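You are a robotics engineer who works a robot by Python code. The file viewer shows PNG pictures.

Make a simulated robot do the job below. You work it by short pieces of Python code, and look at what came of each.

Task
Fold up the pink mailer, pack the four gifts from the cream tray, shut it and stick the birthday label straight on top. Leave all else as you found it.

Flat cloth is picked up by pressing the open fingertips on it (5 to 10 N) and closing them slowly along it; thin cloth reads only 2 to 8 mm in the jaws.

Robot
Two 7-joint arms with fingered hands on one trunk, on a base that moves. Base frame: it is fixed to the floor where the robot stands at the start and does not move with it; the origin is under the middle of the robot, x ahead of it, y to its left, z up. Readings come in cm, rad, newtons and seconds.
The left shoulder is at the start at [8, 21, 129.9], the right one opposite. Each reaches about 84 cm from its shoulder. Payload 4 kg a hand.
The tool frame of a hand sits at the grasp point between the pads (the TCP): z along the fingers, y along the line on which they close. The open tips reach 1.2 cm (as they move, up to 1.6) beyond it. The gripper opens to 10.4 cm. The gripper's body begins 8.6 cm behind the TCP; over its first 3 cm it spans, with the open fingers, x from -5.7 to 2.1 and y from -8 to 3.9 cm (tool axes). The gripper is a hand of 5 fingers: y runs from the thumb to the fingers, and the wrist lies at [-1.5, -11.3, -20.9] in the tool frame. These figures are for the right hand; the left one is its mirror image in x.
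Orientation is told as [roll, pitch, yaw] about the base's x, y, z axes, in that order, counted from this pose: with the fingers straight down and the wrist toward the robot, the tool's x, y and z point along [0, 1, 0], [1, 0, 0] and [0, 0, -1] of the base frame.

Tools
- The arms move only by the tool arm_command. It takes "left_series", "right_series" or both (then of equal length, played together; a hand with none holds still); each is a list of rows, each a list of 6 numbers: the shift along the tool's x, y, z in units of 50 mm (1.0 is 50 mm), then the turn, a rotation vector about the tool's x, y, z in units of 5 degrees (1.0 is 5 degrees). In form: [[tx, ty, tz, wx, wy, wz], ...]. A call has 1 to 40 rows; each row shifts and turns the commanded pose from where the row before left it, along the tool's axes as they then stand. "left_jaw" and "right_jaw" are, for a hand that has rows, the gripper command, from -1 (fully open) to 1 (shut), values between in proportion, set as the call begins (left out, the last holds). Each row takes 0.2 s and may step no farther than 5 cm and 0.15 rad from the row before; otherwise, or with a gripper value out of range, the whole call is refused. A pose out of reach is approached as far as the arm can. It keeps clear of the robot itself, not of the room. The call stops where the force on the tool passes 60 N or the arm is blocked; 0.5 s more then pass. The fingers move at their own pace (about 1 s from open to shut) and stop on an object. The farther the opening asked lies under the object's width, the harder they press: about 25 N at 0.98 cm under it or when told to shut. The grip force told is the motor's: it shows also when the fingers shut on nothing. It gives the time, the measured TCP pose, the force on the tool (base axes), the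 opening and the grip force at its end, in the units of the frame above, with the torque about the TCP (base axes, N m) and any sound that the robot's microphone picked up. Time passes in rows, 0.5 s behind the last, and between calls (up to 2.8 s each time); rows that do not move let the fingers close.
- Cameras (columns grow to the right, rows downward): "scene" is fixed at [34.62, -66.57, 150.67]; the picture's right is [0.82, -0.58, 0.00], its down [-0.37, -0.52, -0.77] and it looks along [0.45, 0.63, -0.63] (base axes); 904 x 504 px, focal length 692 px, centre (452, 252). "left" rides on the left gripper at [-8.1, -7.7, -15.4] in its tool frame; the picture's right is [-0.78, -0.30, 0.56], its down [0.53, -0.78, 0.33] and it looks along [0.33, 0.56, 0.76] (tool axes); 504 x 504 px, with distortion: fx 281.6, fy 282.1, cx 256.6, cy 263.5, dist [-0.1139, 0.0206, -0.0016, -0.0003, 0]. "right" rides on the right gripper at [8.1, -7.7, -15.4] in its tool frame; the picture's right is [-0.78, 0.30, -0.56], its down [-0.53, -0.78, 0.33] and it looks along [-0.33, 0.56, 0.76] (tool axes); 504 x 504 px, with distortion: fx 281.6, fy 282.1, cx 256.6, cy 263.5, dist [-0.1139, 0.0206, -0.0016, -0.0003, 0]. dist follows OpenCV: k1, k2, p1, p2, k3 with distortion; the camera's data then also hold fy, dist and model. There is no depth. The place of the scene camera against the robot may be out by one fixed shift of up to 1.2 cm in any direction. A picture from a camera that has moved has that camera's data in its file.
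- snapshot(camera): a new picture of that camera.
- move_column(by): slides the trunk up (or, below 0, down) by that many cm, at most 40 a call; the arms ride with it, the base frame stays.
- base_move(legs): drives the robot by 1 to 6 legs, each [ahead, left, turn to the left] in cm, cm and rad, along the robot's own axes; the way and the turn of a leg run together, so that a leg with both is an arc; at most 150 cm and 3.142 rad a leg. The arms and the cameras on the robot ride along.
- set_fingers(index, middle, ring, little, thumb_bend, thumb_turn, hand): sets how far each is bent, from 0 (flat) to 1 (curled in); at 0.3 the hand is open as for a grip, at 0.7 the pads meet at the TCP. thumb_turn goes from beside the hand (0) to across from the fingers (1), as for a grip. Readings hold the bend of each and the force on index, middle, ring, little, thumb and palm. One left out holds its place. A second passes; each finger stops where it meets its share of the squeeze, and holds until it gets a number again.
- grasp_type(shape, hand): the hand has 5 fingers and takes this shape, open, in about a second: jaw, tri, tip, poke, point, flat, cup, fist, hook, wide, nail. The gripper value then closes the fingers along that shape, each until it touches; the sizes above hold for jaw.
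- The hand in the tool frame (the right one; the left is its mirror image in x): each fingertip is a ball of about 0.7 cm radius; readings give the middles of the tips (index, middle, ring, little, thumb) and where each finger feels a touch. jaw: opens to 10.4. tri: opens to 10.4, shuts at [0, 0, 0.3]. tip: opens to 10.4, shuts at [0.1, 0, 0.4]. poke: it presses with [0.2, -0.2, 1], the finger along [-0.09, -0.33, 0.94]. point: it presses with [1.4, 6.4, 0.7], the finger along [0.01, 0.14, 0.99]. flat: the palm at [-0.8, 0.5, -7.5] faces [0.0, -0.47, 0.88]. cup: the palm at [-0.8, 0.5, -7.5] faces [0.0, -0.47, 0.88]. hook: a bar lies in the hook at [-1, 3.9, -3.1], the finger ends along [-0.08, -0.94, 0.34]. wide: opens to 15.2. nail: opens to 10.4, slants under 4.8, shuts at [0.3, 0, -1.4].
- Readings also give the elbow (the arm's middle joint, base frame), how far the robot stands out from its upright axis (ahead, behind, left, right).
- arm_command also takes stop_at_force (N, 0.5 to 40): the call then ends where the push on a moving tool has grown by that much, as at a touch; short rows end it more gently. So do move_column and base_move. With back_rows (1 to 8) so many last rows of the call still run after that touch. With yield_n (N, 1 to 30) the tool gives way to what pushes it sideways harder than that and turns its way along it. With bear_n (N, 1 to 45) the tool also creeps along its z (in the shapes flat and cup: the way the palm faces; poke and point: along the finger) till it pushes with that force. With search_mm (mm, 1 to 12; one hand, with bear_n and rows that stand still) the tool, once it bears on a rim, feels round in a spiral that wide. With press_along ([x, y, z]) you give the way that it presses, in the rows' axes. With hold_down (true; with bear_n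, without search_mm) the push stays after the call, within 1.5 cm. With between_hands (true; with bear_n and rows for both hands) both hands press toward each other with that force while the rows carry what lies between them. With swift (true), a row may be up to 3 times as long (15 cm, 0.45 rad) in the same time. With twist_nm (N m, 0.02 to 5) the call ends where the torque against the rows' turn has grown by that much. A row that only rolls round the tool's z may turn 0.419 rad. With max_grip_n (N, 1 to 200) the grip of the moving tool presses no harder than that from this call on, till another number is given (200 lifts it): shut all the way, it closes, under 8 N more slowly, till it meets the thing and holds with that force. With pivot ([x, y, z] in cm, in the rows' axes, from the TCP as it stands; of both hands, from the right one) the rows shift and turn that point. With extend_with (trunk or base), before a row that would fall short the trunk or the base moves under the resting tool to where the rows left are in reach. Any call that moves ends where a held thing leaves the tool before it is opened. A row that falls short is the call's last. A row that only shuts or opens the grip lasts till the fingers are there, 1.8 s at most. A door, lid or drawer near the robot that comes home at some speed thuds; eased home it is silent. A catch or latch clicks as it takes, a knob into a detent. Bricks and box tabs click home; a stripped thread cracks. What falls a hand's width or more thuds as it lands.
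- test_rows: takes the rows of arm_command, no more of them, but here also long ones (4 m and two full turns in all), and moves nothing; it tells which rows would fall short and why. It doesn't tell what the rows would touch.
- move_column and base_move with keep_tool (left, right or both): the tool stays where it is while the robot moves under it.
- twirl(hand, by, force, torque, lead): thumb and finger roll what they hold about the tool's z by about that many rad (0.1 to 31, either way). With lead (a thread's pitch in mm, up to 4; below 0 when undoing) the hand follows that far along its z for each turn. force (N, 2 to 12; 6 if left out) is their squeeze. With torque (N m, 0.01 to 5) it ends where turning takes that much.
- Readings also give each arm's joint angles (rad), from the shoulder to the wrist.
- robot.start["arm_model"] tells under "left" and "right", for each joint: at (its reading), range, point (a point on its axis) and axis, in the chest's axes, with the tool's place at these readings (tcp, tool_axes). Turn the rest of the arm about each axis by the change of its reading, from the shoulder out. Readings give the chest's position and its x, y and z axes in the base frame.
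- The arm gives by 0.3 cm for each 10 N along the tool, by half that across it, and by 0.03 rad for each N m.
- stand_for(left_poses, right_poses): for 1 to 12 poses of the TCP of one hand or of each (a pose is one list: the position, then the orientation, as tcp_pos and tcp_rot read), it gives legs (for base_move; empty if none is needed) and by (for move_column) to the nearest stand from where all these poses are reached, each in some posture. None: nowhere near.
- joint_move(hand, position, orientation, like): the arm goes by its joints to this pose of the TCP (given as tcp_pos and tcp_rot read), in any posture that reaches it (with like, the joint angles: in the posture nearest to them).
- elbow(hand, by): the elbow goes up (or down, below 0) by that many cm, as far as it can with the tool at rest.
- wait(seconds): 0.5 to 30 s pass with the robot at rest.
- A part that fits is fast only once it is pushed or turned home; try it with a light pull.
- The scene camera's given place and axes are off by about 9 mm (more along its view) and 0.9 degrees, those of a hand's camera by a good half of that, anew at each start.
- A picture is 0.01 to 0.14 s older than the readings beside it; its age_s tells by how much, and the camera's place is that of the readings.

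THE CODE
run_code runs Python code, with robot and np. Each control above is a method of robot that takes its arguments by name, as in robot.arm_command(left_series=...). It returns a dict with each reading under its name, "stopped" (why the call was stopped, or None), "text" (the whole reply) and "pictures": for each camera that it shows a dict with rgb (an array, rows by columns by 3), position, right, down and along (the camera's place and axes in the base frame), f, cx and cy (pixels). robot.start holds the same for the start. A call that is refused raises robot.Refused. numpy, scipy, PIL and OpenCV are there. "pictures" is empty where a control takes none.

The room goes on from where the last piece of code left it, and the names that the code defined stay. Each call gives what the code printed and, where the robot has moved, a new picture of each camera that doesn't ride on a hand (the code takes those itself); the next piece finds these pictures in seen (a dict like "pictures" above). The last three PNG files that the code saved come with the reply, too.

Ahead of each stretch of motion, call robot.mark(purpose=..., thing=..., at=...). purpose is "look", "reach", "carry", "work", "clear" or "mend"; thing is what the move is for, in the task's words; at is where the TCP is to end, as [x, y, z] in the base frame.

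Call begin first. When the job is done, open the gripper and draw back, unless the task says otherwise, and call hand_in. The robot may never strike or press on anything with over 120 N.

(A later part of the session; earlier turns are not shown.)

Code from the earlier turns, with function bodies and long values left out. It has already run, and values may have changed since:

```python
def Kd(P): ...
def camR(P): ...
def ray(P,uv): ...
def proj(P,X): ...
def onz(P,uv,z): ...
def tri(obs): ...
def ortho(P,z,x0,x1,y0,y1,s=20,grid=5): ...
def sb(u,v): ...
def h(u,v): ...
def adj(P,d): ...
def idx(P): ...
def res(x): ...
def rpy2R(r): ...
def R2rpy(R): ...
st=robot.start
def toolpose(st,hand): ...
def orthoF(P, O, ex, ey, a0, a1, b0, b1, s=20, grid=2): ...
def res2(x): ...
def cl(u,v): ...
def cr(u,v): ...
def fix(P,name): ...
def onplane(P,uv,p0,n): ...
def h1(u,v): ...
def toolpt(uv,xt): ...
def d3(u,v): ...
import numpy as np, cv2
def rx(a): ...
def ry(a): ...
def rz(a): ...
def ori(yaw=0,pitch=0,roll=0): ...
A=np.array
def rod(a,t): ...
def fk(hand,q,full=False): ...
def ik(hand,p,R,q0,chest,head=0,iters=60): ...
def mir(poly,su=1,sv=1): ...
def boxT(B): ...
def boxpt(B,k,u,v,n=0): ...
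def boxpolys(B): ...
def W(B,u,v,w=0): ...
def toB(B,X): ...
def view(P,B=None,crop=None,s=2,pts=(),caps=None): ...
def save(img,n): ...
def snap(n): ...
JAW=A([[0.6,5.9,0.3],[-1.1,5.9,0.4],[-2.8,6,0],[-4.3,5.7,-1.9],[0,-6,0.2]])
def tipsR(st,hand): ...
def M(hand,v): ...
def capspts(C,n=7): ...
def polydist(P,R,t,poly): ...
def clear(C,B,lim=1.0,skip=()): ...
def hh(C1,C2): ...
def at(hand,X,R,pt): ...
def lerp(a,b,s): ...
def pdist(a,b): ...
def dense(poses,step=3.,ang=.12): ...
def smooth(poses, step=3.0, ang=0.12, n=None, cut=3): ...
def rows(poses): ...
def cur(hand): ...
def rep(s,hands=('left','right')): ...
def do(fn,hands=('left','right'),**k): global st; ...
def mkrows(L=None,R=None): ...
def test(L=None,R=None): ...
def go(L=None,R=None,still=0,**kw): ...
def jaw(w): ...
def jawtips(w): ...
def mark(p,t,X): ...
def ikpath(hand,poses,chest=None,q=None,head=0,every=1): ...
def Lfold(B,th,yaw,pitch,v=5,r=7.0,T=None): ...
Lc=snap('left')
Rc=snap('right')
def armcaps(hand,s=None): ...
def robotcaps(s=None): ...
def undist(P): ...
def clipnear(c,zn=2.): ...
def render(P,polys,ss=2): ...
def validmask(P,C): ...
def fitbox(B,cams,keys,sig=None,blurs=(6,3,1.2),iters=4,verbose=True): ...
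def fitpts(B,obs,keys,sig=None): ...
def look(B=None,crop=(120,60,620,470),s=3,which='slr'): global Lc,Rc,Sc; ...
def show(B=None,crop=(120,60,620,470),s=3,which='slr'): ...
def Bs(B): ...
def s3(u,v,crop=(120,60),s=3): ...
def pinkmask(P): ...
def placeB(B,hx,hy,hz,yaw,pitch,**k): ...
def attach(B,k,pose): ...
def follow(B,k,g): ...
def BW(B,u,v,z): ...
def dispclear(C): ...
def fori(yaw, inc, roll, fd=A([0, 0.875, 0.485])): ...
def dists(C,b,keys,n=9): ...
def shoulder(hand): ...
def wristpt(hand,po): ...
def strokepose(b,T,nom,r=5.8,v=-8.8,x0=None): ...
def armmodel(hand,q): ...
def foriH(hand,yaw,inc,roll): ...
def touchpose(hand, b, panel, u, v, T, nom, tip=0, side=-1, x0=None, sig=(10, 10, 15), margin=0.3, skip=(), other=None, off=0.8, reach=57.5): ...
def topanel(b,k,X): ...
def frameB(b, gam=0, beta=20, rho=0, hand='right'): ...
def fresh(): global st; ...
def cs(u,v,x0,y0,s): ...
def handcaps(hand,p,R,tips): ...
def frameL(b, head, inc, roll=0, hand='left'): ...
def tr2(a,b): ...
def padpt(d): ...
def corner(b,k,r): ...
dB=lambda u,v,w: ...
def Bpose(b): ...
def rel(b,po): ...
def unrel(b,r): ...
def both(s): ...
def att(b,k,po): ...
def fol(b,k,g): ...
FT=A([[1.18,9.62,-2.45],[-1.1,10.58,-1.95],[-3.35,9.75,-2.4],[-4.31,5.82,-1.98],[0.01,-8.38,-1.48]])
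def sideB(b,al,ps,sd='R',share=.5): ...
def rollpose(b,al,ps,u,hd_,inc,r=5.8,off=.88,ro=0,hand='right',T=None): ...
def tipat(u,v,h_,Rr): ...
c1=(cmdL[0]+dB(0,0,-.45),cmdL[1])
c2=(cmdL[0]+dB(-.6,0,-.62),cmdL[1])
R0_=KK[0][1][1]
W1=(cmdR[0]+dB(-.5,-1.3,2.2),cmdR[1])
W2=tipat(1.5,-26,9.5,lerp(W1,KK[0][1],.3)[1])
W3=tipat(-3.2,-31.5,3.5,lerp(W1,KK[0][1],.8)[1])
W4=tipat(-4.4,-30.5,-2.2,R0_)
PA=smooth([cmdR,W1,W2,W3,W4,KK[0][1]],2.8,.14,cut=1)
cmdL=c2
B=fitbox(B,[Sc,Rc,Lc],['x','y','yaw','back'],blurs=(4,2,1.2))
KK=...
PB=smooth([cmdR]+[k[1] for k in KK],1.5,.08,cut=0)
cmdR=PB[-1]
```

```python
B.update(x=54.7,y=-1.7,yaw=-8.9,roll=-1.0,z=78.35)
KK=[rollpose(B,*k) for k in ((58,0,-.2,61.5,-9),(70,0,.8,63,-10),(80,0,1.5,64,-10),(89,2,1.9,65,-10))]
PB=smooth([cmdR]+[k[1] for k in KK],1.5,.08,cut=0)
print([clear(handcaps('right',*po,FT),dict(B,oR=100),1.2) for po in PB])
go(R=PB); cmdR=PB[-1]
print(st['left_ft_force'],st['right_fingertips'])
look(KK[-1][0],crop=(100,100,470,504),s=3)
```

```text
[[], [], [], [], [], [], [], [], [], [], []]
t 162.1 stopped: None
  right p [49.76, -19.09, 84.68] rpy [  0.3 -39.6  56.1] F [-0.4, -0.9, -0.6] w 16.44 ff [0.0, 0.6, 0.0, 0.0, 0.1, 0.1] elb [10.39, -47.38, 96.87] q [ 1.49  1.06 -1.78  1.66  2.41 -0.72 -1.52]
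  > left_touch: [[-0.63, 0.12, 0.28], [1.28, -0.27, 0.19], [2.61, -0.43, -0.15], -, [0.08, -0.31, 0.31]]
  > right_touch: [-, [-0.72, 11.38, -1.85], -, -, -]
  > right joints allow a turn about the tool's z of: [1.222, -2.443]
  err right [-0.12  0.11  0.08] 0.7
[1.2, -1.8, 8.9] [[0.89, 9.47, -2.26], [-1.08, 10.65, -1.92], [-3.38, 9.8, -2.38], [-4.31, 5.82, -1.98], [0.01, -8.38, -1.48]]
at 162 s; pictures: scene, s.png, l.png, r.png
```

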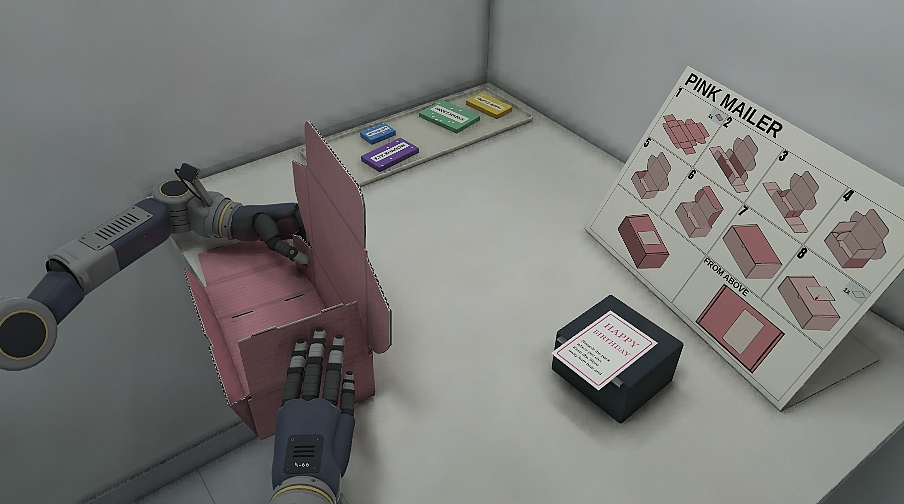

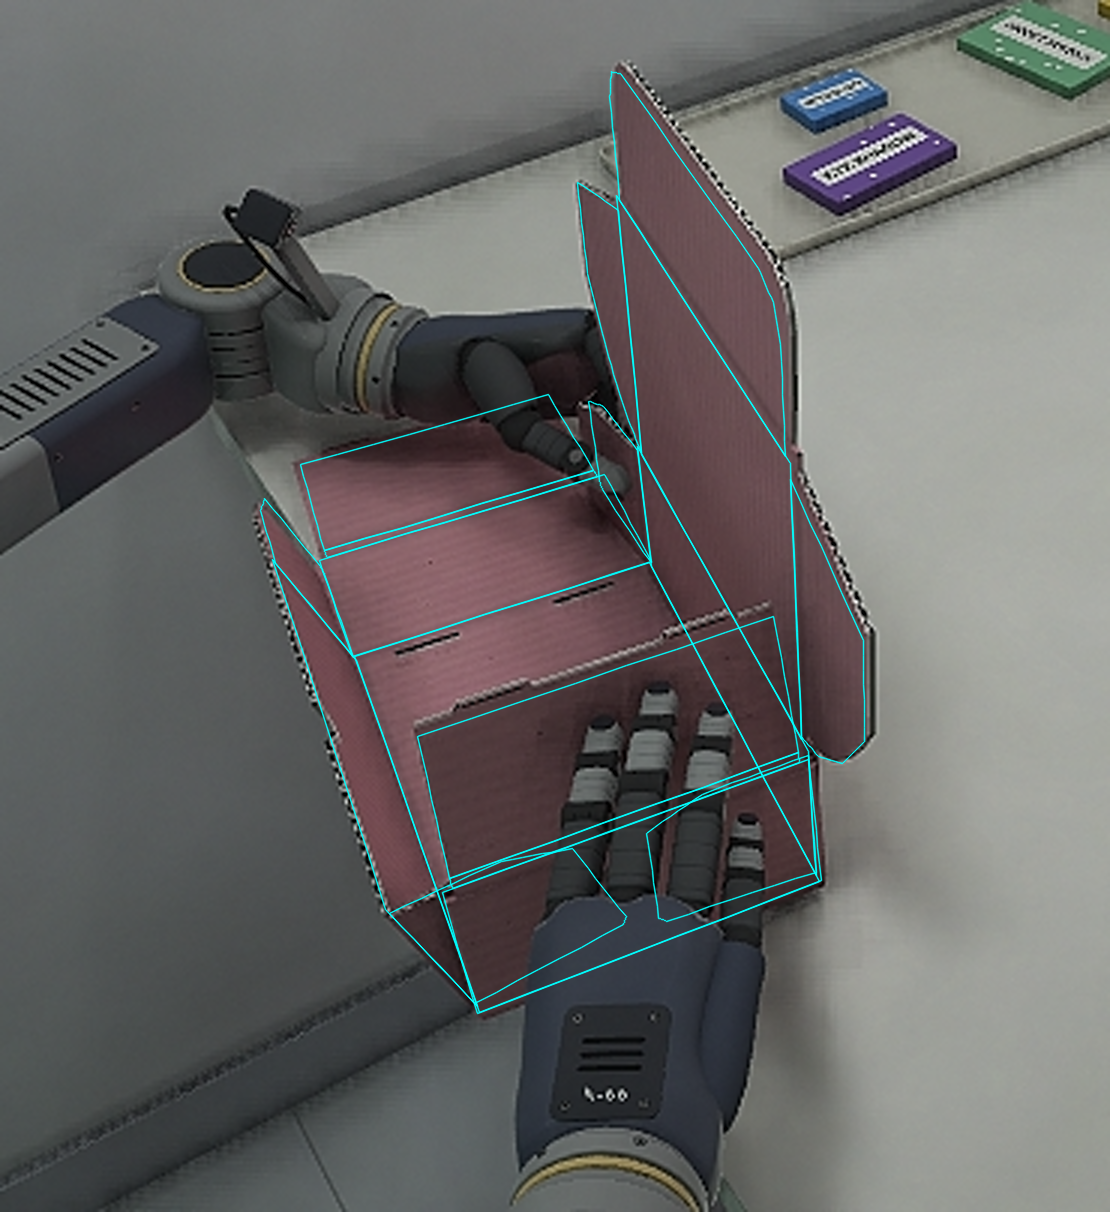

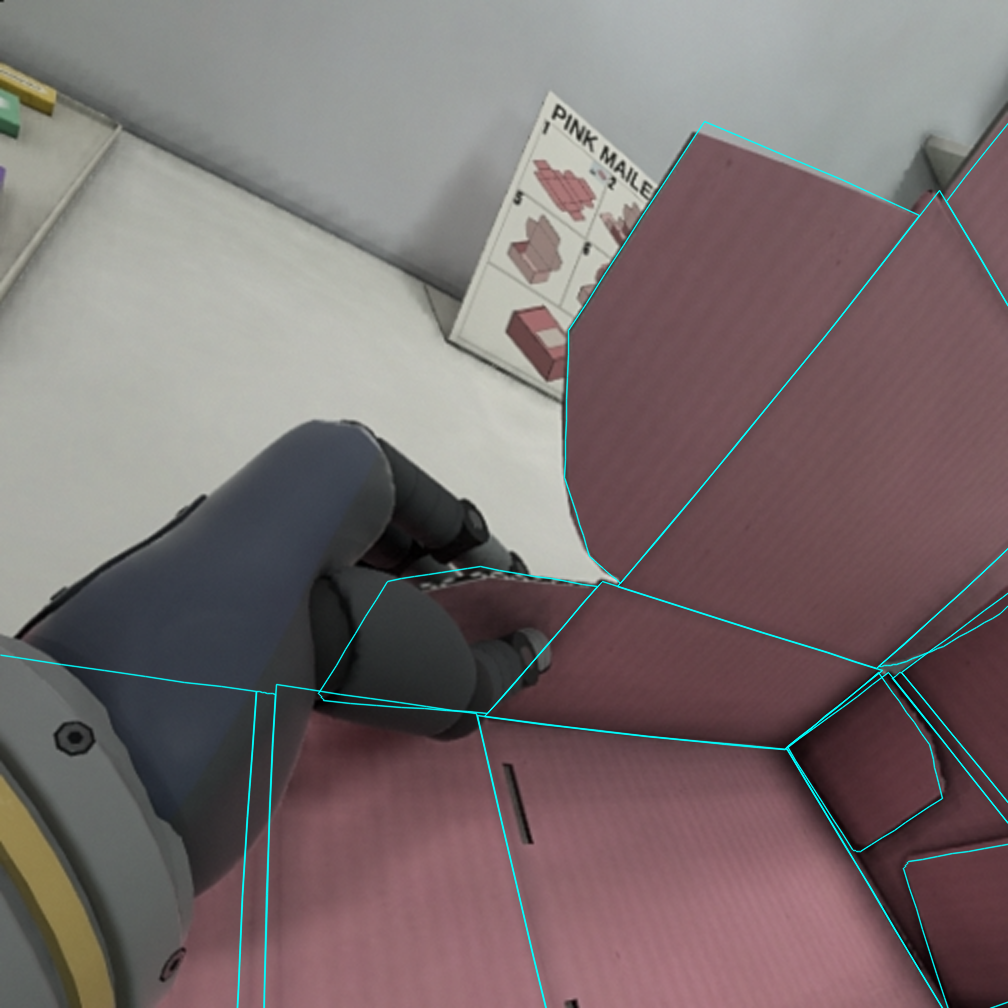

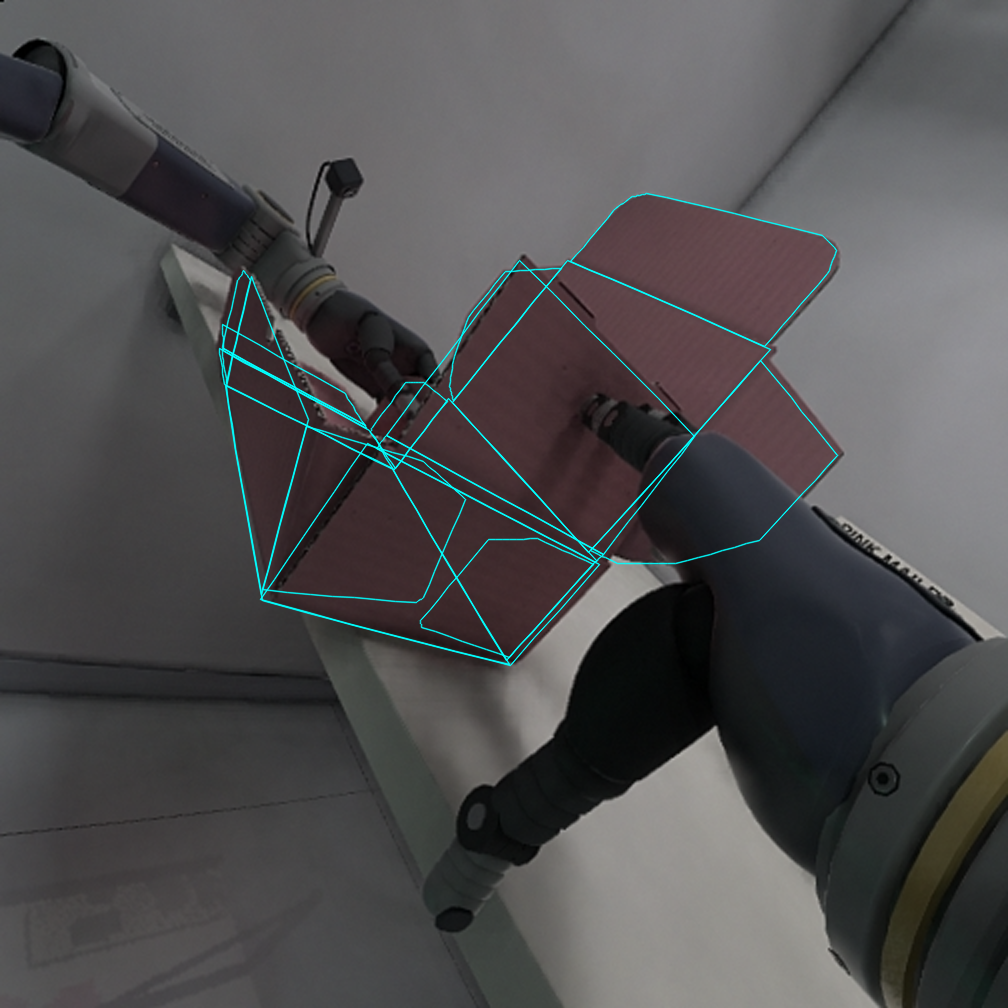

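```python
KK=[rollpose(B,*k,r=r_) for k,r_ in (((92,10,1.9,65,-10),5.75),((92,22,1.9,66,-8),5.65),((92,36,1.9,68,-4),5.6),((92,50,1.9,70,1),5.55))]
PB=smooth([cmdR]+[k[1] for k in KK],.9,.05,cut=0)
print(len(PB),[clear(handcaps('right',*po,FT),bb,1.2) for bb,po in KK])
go(R=PB); cmdR=PB[-1]
print(st['left_ft_force'],st['right_fingertips'])
look(KK[-1][0],crop=(180,230,440,480),s=4)
```

```text
10 [[('iR', 'idx3', 0.03)], [('iR', 'idx3', 0.05)], [('iR', 'mid3', 0.08)], [('iR', 'mid3', 0.08)]]
t 164.4 stopped: None
  right p [50.49, -15.86, 84.44] rpy [  0.  -28.6  60.7] F [-0.1, -2.0, 1.5] w 16.89 ff [0.0, 2.0, 0.0, 0.1, 0.0, 0.0] elb [16.35, -49.29, 102.97] q [ 1.28  1.26 -1.82  1.69  2.34 -0.59 -1.3 ]
  > left_touch: [[-0.6, 0.05, 0.24], [1.11, -0.19, 0.25], [2.68, -0.41, -0.11], -, [0.1, -0.34, 0.25]]
  > right_touch: [-, [-0.79, 10.62, -1.43], -, -, -]
  > right joints allow a turn about the tool's z of: [0.698, -2.618]
  err right [ 0.02 -0.2   0.22] 0.7
[2.5, 0.3, 7.7] [[1.34, 9.91, -2.76], [-0.84, 10.71, -2.05], [-3.38, 9.8, -2.38], [-4.31, 5.82, -1.98], [0.01, -8.38, -1.48]]
at 164 s; pictures: scene, s.png, l.png, r.png
```

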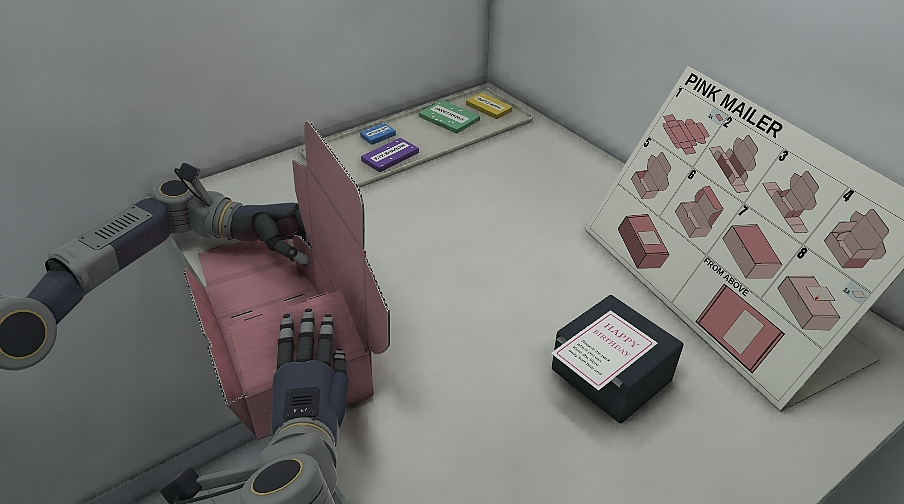

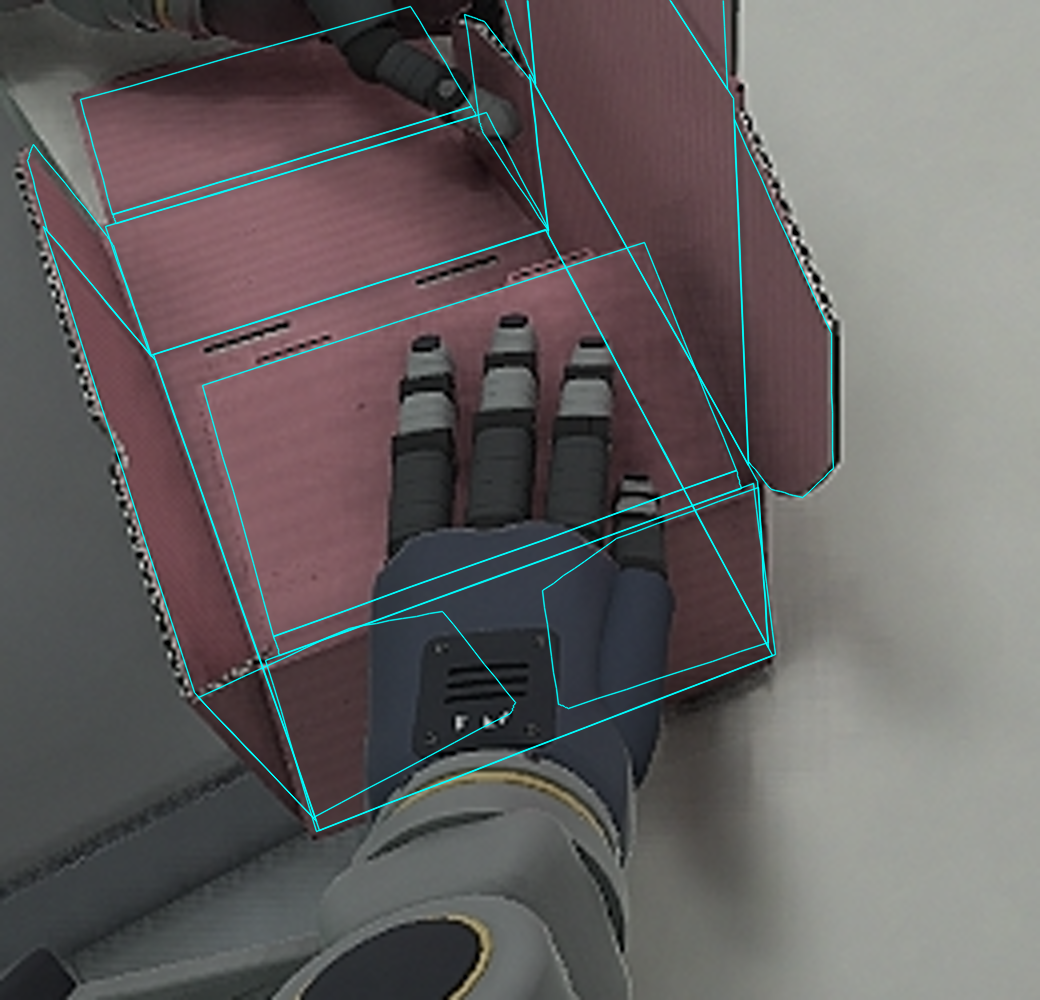

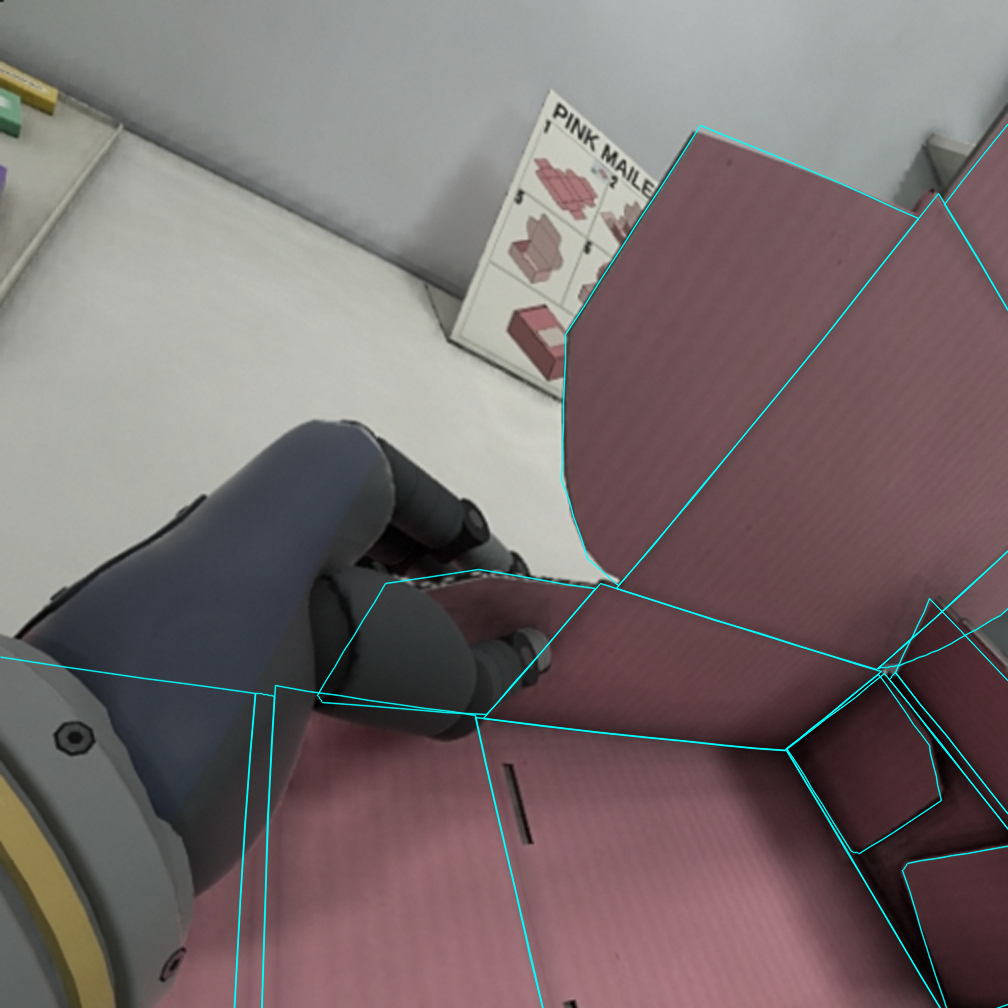

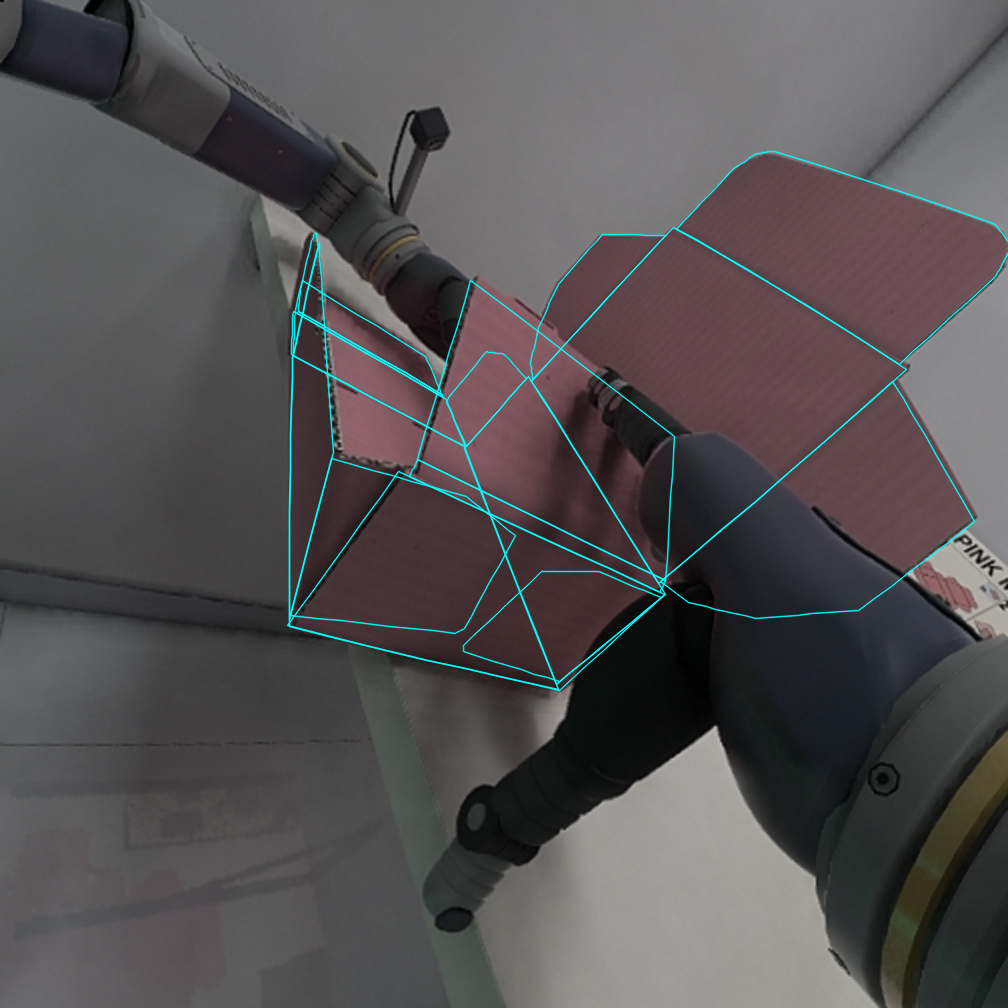

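```python
B.update(x=54.65,y=-1.7,yaw=-9.2,roll=0,z=78.15)
WIDE=A([[0.6,8.2,-1.39],[-1.1,8.3,-1.2],[-2.8,8.3,-1.6],[-4.33,7.3,-3.1],[0.18,-8.19,-1.17]])
def widetips(w): return jawtips(w) if w<=10.4 else JAW+(WIDE-JAW)*(w-10.4)/4.8+A([0,0,.8])*((w-10.4)/4.8)*(1-(w-10.4)/4.8)
def wide(w): return float(np.clip(1-2*w/15.2,-1,1))
def rollpose2(b,al,ps,u,hd_,zi,w,r=5.5,off=.83,hand='right',share=.5):
    sd='R' if hand=='right' else 'L'; sg=-1 if hand=='right' else 1
    bb=sideB(b,al,ps,sd,share); return bb,at(hand,boxpt(bb,'i'+sd,u,sg*(19.9+r),-off),frameL(b,-sg*hd_,zi),widetips(w)[1])
KK=[rollpose2(B,*k) for k in ((91,53,1.9,72,63,15.2),(91,64,1.9,76,66,15.2),(91,75,1.9,80,70,15.2),(91,86,1.9,83,74,15.2),(91,96,1.9,85,77,15.2))]
print([clear(handcaps('right',*po,WIDE),bb,1.2) for bb,po in KK])
PB=[cmdR,lerp(cmdR,KK[0][1],.6)]+dense([k[1] for k in KK],1.0,.06)
print(len(PB),[round(pdist(a,b_)[0],2) for a,b_ in zip(PB[:-1],PB[1:])]); test(R=PB)
go(R=PB,right_jaw=-1); cmdR=PB[-1]
print(st['left_ft_force'],st['right_fingertips'],st['right_shape'])
look(KK[-1][0],crop=(180,230,440,480),s=4)
```

```text
[[('iR', 'idx3', -0.08)], [('iR', 'mid3', 0.03)], [('iR', 'mid3', 0.03)], [('iR', 'mid3', 0.03)], [('iR', 'mid3', 0.03)]]
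11 [np.float64(1.12), np.float64(0.74), np.float64(0.34), np.float64(0.34), np.float64(0.32), np.float64(0.32), np.float64(0.32), np.float64(0.32), np.float64(0.33), np.float64(0.33)]
TEST: every row is in reach
right fingertips at the last pose, as now bent (base frame): [[53.5, -5.5, 88.5], [55.9, -5.1, 87.9], [58.0, -6.6, 88.1], [58.0, -10.6, 86.8], [50.5, -22.8, 83.1]]
t 166.8 stopped: None
  right p [52.58, -14.45, 83.59] rpy [ -0.3 -13.8  75.8] F [0.7, -1.7, 4.6] w 15.22 ff [0.6, 3.1, 0.0, 0.1, 0.1, 0.0] elb [25.54, -46.39, 108.62] q [ 0.96  1.47 -1.81  1.47  2.35 -0.81 -1.24]
  > left_touch: [[-0.63, 0.05, 0.33], [1.13, -0.24, 0.2], [2.71, -0.46, -0.12], -, [0.12, -0.26, 0.23]]
  > right_touch: [[0.55, 8.08, -0.88], [-1.1, 8.32, -0.78], -, -, -]
  > right joints allow a turn about the tool's z of: [0.524, -2.269]
  err right [-0.11  0.14  0.13] 0.9
[2.3, -1.1, 8.4] [[0.52, 8.34, -1.43], [-1.04, 8.39, -1.39], [-2.79, 8.27, -1.73], [-4.6, 7.69, -3.69], [0.03, -8.31, -1.47]] wide
at 167 s; pictures: scene, s.png, l.png, r.png
```

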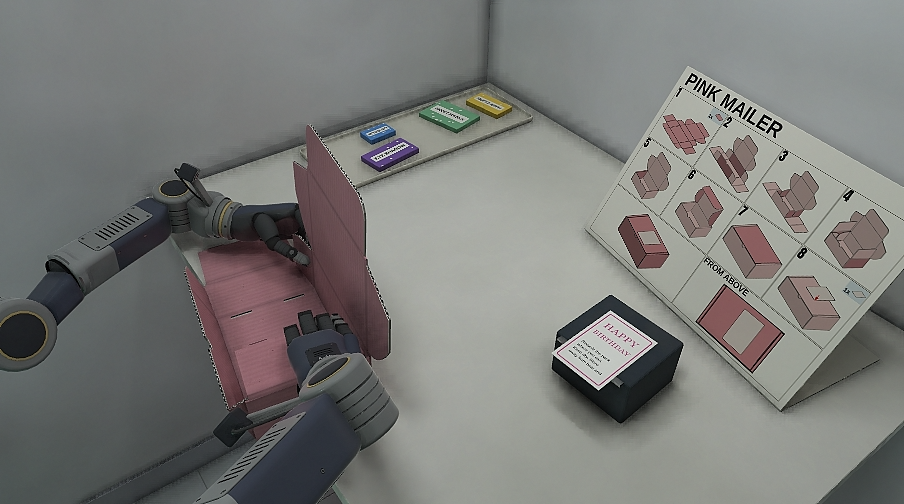

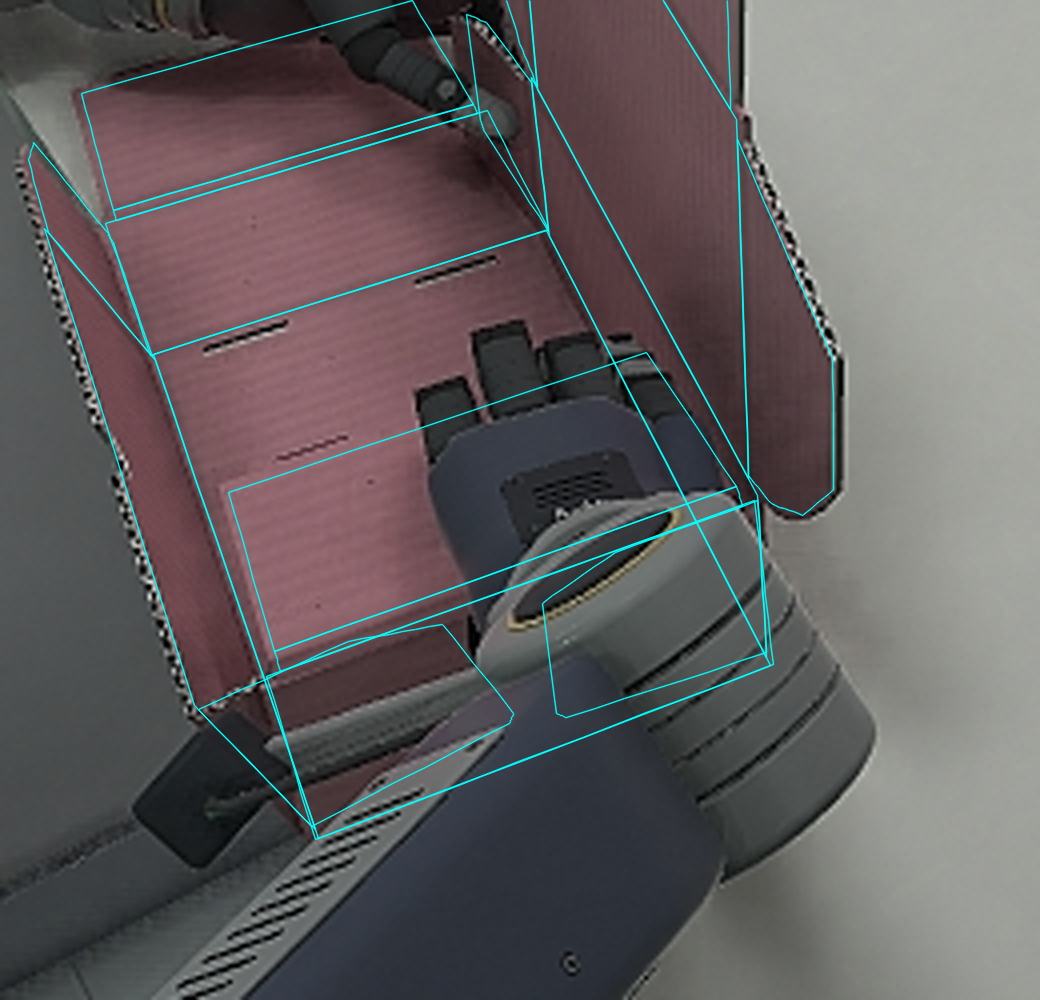

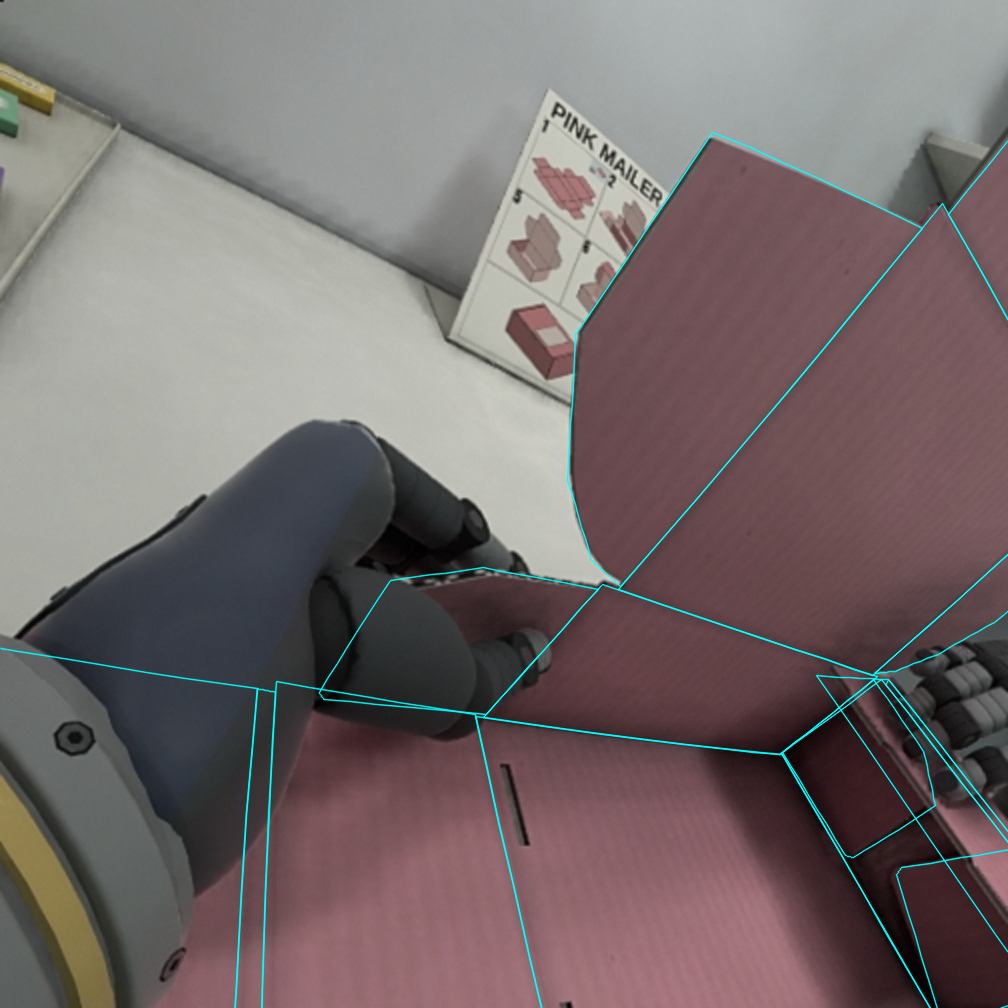

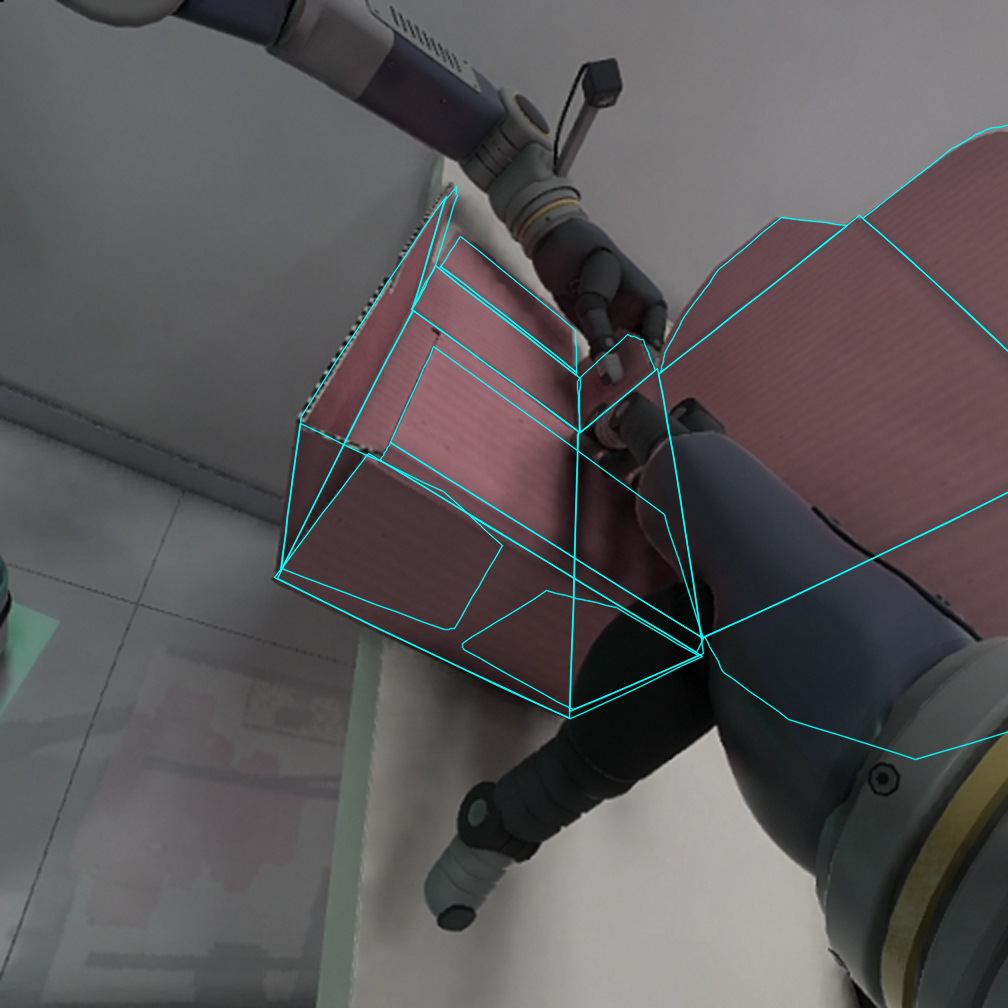

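```python
def rollstep(ps,w,hd_,zi,r=5.5,al=90.5,u=1.9,n=3,hand='right',**kw):
    global cmdR,cmdL
    bb,po=rollpose2(B,al,ps,u,hd_,zi,w,r=r,hand=hand); c=cmdR if hand=='right' else cmdL
    print(np.round(toB(B,po[0]),2),clear(handcaps(hand,*po,widetips(w)),bb,.5))
    P=[lerp(c,po,i/n) for i in range(n+1)]
    if hand=='right': go(R=P,right_jaw=wide(w),**kw); cmdR=po
    else: go(L=P,left_jaw=wide(w),**kw); cmdL=po
    print(st[hand+'_fingertips'][:2],st[hand+'_fingertips'][4],'other F',st[('left' if hand=='right' else 'right')+'_ft_force'])
    return bb
bb=rollstep(118,12.5,87,80,max_grip_n=12)
if np.linalg.norm(st['right_ft_force'])<8: bb=rollstep(138,9.5,89,83)
look(bb,crop=(180,230,440,480),s=4,which='lr')
```

```text
[  0.44 -12.45   4.9 ] [('iR', 'mid3', 0.03)]
t 167.9 stopped: None
  right p [52.92, -13.84, 83.74] rpy [ -0.6 -12.4  77.7] F [-1.5, -0.3, 16.4] w 13.02 ff [8.4, 5.7, 1.2, 0.0, 0.0, 0.0] elb [26.83, -45.72, 109.0] q [ 0.91  1.48 -1.81  1.44  2.34 -0.84 -1.24]
  > left_touch: [[-0.54, 0.05, 0.32], [1.06, -0.22, 0.18], [2.71, -0.47, -0.07], -, [0.1, -0.31, 0.29]]
  > right_touch: [[0.54, 7.03, -0.12], [-1.29, 7.38, 0.05], [-2.79, 6.87, -0.2], -, -]
  > right joints allow a turn about the tool's z of: [0.524, -2.269]
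  err right [-0.18  0.22  0.69] 2.5
[[0.59, 7.18, -0.5], [-1.1, 7.38, -0.49]] [0.11, -6.78, -0.33] other F [2.3, -1.7, 7.7]
at 168 s; pictures: scene, l.png, r.png
```

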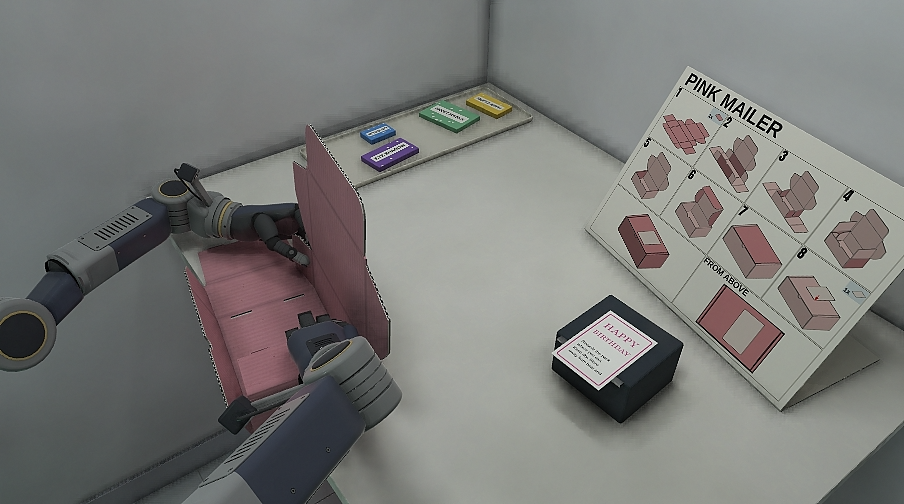

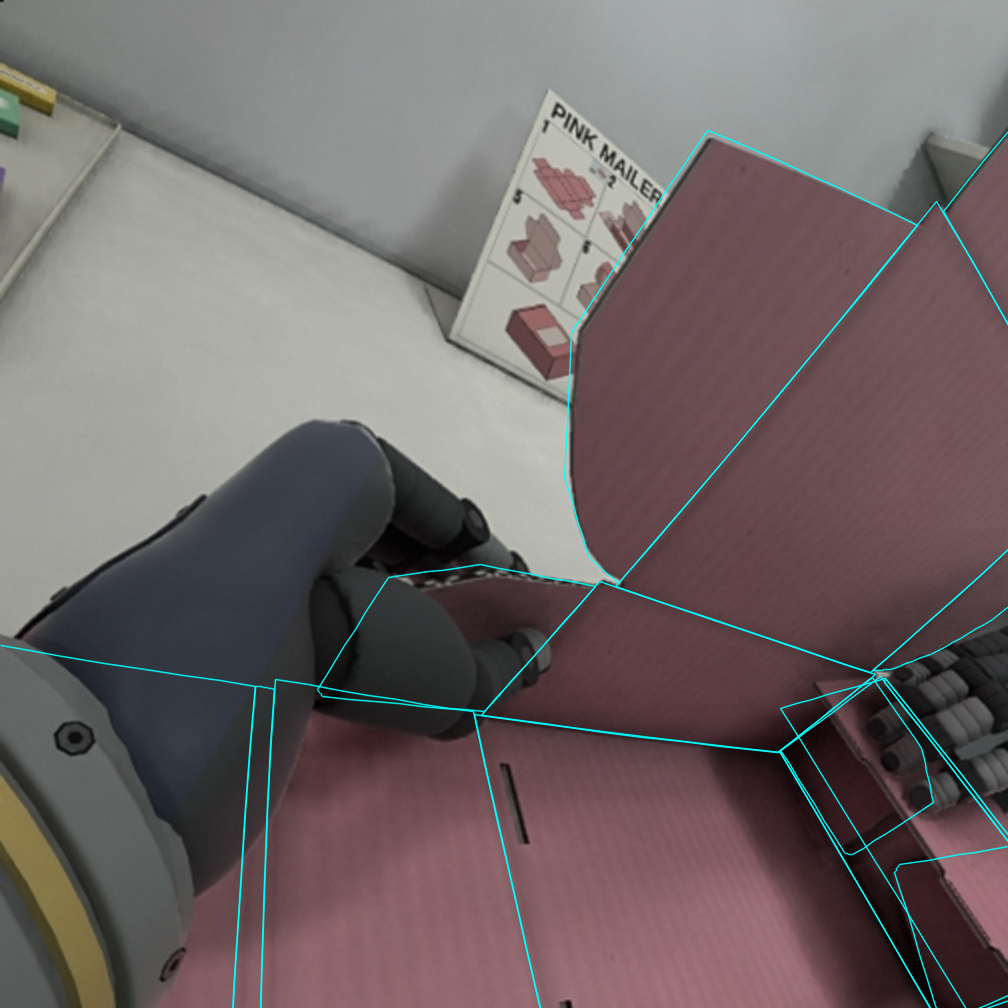

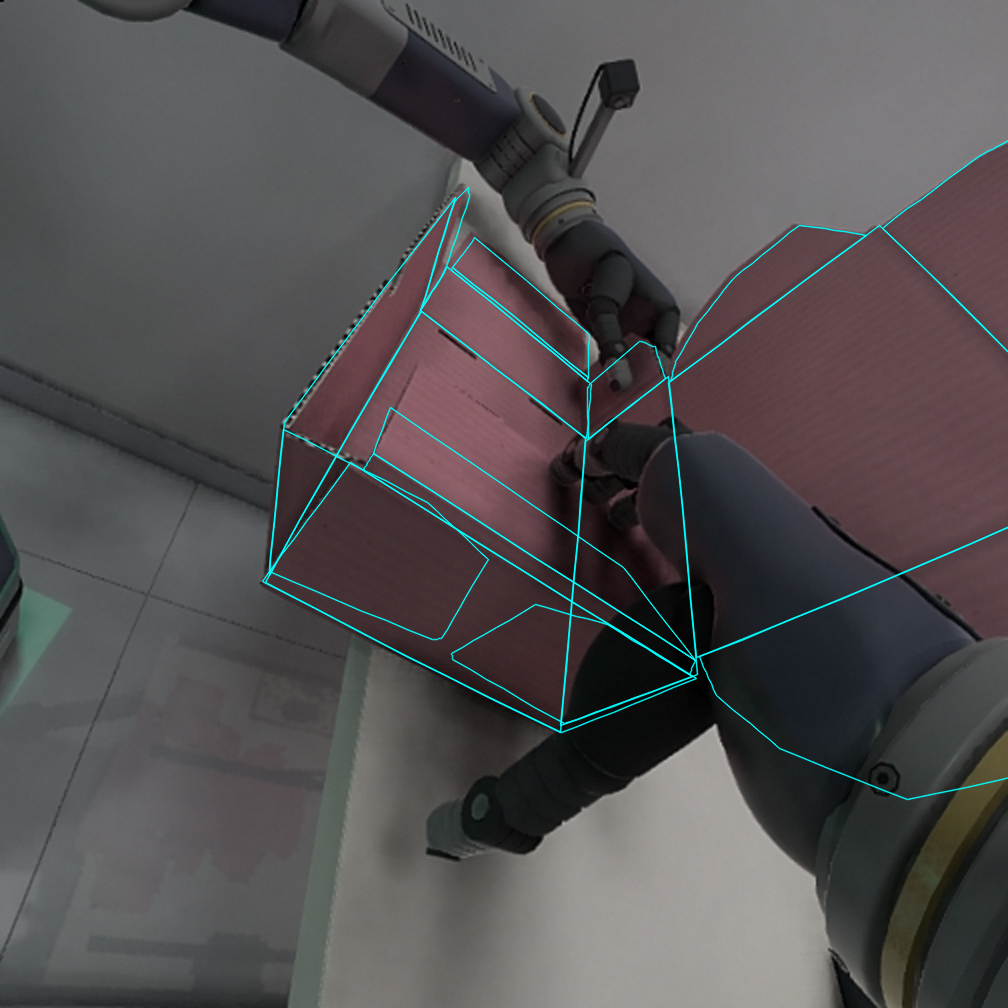

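```python
p,R=cur('right'); RT=tipsR(st,'right'); Xm=p+R@RT[1]; print(np.round(toB(B,Xm),2))
bb=sideB(B,91,97,'R',.2); print(np.round(topanel(bb,'iR',Xm),2))
Tn=A([[0.6,7.0,-.4],[-1.1,7.1,-.35],[-2.8,6.9,-.7],[-4.4,6.6,-2.5],[0.11,-6.78,-0.33]])
Xp=Xm+A([0,0,.25])
def piv_(hd_,zi,lean,X=None): return at('right',Xp if X is None else X,frameL(B,hd_,zi)@ry(-lean),Tn[1])
KP=[piv_(87,80,0),piv_(70,85,4),piv_(50,90,8),piv_(30,91,11),piv_(16,87,12),piv_(12,81,12)]
for po in KP: print(np.round(toB(B,po[0]+po[1]@Tn[4]),1),clear(handcaps('right',*po,Tn),bb,.8))
PB=[cmdR]+smooth(KP,2,.11,cut=0)
PB=[PB[0]]+[at('right',Xp,po[1],Tn[1]) for po in PB[1:]]
print(len(PB)); ikpath('right',PB,every=4); test(R=PB)
```

```text
[ 1.71 -5.23  7.66]
[  1.71 -25.87  -0.13]
[ -0.2 -18.8   5.5] [('iR', 'mid3', -0.42)]
[ -4.1 -17.8   6.6] [('iR', 'idx3', -0.43)]
[ -8.1 -15.1   7.7] [('iR', 'idx3', -0.46)]
[-10.9 -11.1   7.9] [('front', 'thumb3', 0.53), ('eFR', 'thumb3', 0.69), ('iR', 'idx3', -0.5)]
[-11.9  -7.9   6.9] [('iR', 'idx3', -0.51)]
[-11.9  -6.9   5.5] [('front', 'thumb2', 0.74), ('iR', 'idx3', -0.51)]
17
0 e 0.0 q [ 0.88  1.5  -1.83  1.41  2.33 -0.85 -1.22] elb [ 28. -45. 110.] wr [ 51. -29. 102.]
4 e 0.02 q [ 0.88  1.77 -2.    1.69  2.24 -0.45 -0.79] elb [ 27. -45. 118.] wr [ 46. -25. 105.]
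8 e 0.01 q [ 0.56  2.14 -2.29  1.94  0.99 -0.3   1.12] elb [ 30. -36. 128.] wr [ 40. -18. 106.]
12 e 0.0 q [ 0.29  2.13 -2.27  1.97  1.01 -0.81  1.63] elb [ 33. -30. 128.] wr [ 37.  -9. 106.]
16 e 0.0 q [ 0.05  2.04 -2.35  1.95  0.94 -1.14  2.06] elb [ 36. -24. 126.] wr [ 34.  -4. 103.]
TEST: every row is in reach
right fingertips at the last pose, as now bent (base frame): [[55.3, -5.4, 86.0], [55.5, -7.1, 86.3], [55.4, -8.7, 86.9], [54.7, -9.8, 89.0], [42.1, -6.6, 83.6]]
at 168 s; pictures: scene
```

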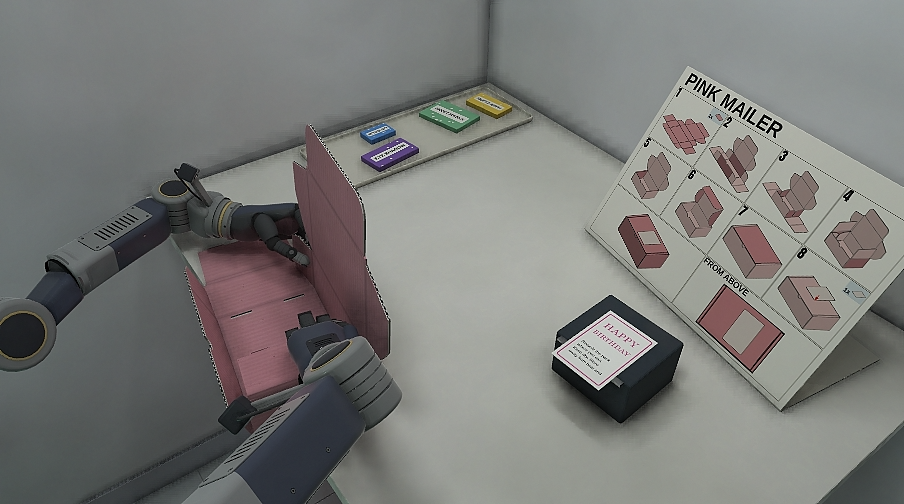

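```python
Xp=Xm+A([0,0,.9])
KP=[piv_(87,80,0),piv_(70,85,3),piv_(50,89,6),piv_(30,89,8),piv_(16,85,9),piv_(13,79,9)]
PB=[cmdR]+[at('right',Xp,po[1],Tn[1]) for po in smooth(KP,2,.11,cut=0)]
mark('mend','front wall of the pink mailer',PB[-1][0])
go(R=PB); cmdR=PB[-1]
print(st['left_ft_force'],st['right_fingertips'])
p,R=cur('right'); RT=tipsR(st,'right'); print([np.round(toB(B,p+R@t),1) for t in RT])
bb=sideB(B,91,94,'R',.3); look(bb,crop=(180,230,440,480),s=4)
```

```text
t 172.3 stopped: None
  right p [48.5, -6.39, 84.83] rpy [ -8.8 -11.4   3.7] F [1.2, -0.4, 1.9] w 12.49 ff [0.2, 0.9, 0.0, 0.0, 0.0, 0.1] elb [35.46, -35.63, 103.49] q [ 0.46  1.3  -1.74  2.02  0.4  -1.64  1.47]
  > left_touch: [[-0.61, 0.09, 0.3], [1.11, -0.25, 0.22], [2.78, -0.51, -0.14], -, [0.09, -0.3, 0.27]]
  > right_touch: [-, [-0.66, 7.25, 0.49], -, -, -]
  > right joints allow a turn about the tool's z of: [1.571, -4.189]
  err right [-0.08  0.17 -0.02] 0.4
[1.8, -1.0, 9.0] [[0.62, 6.83, -0.46], [-1.07, 7.04, -0.16], [-2.78, 7.07, -0.62], [-4.27, 6.66, -2.7], [-0.04, -7.03, -0.45]]
[array([ 1. , -3.5,  8.4]), array([ 1.6, -5.1,  8.4]), array([ 1.8, -6.7,  9.1]), array([ 1.3, -8. , 11.3]), array([-12.1,  -7.1,   5.7])]
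at 172 s; pictures: scene, s.png, l.png, r.png
```

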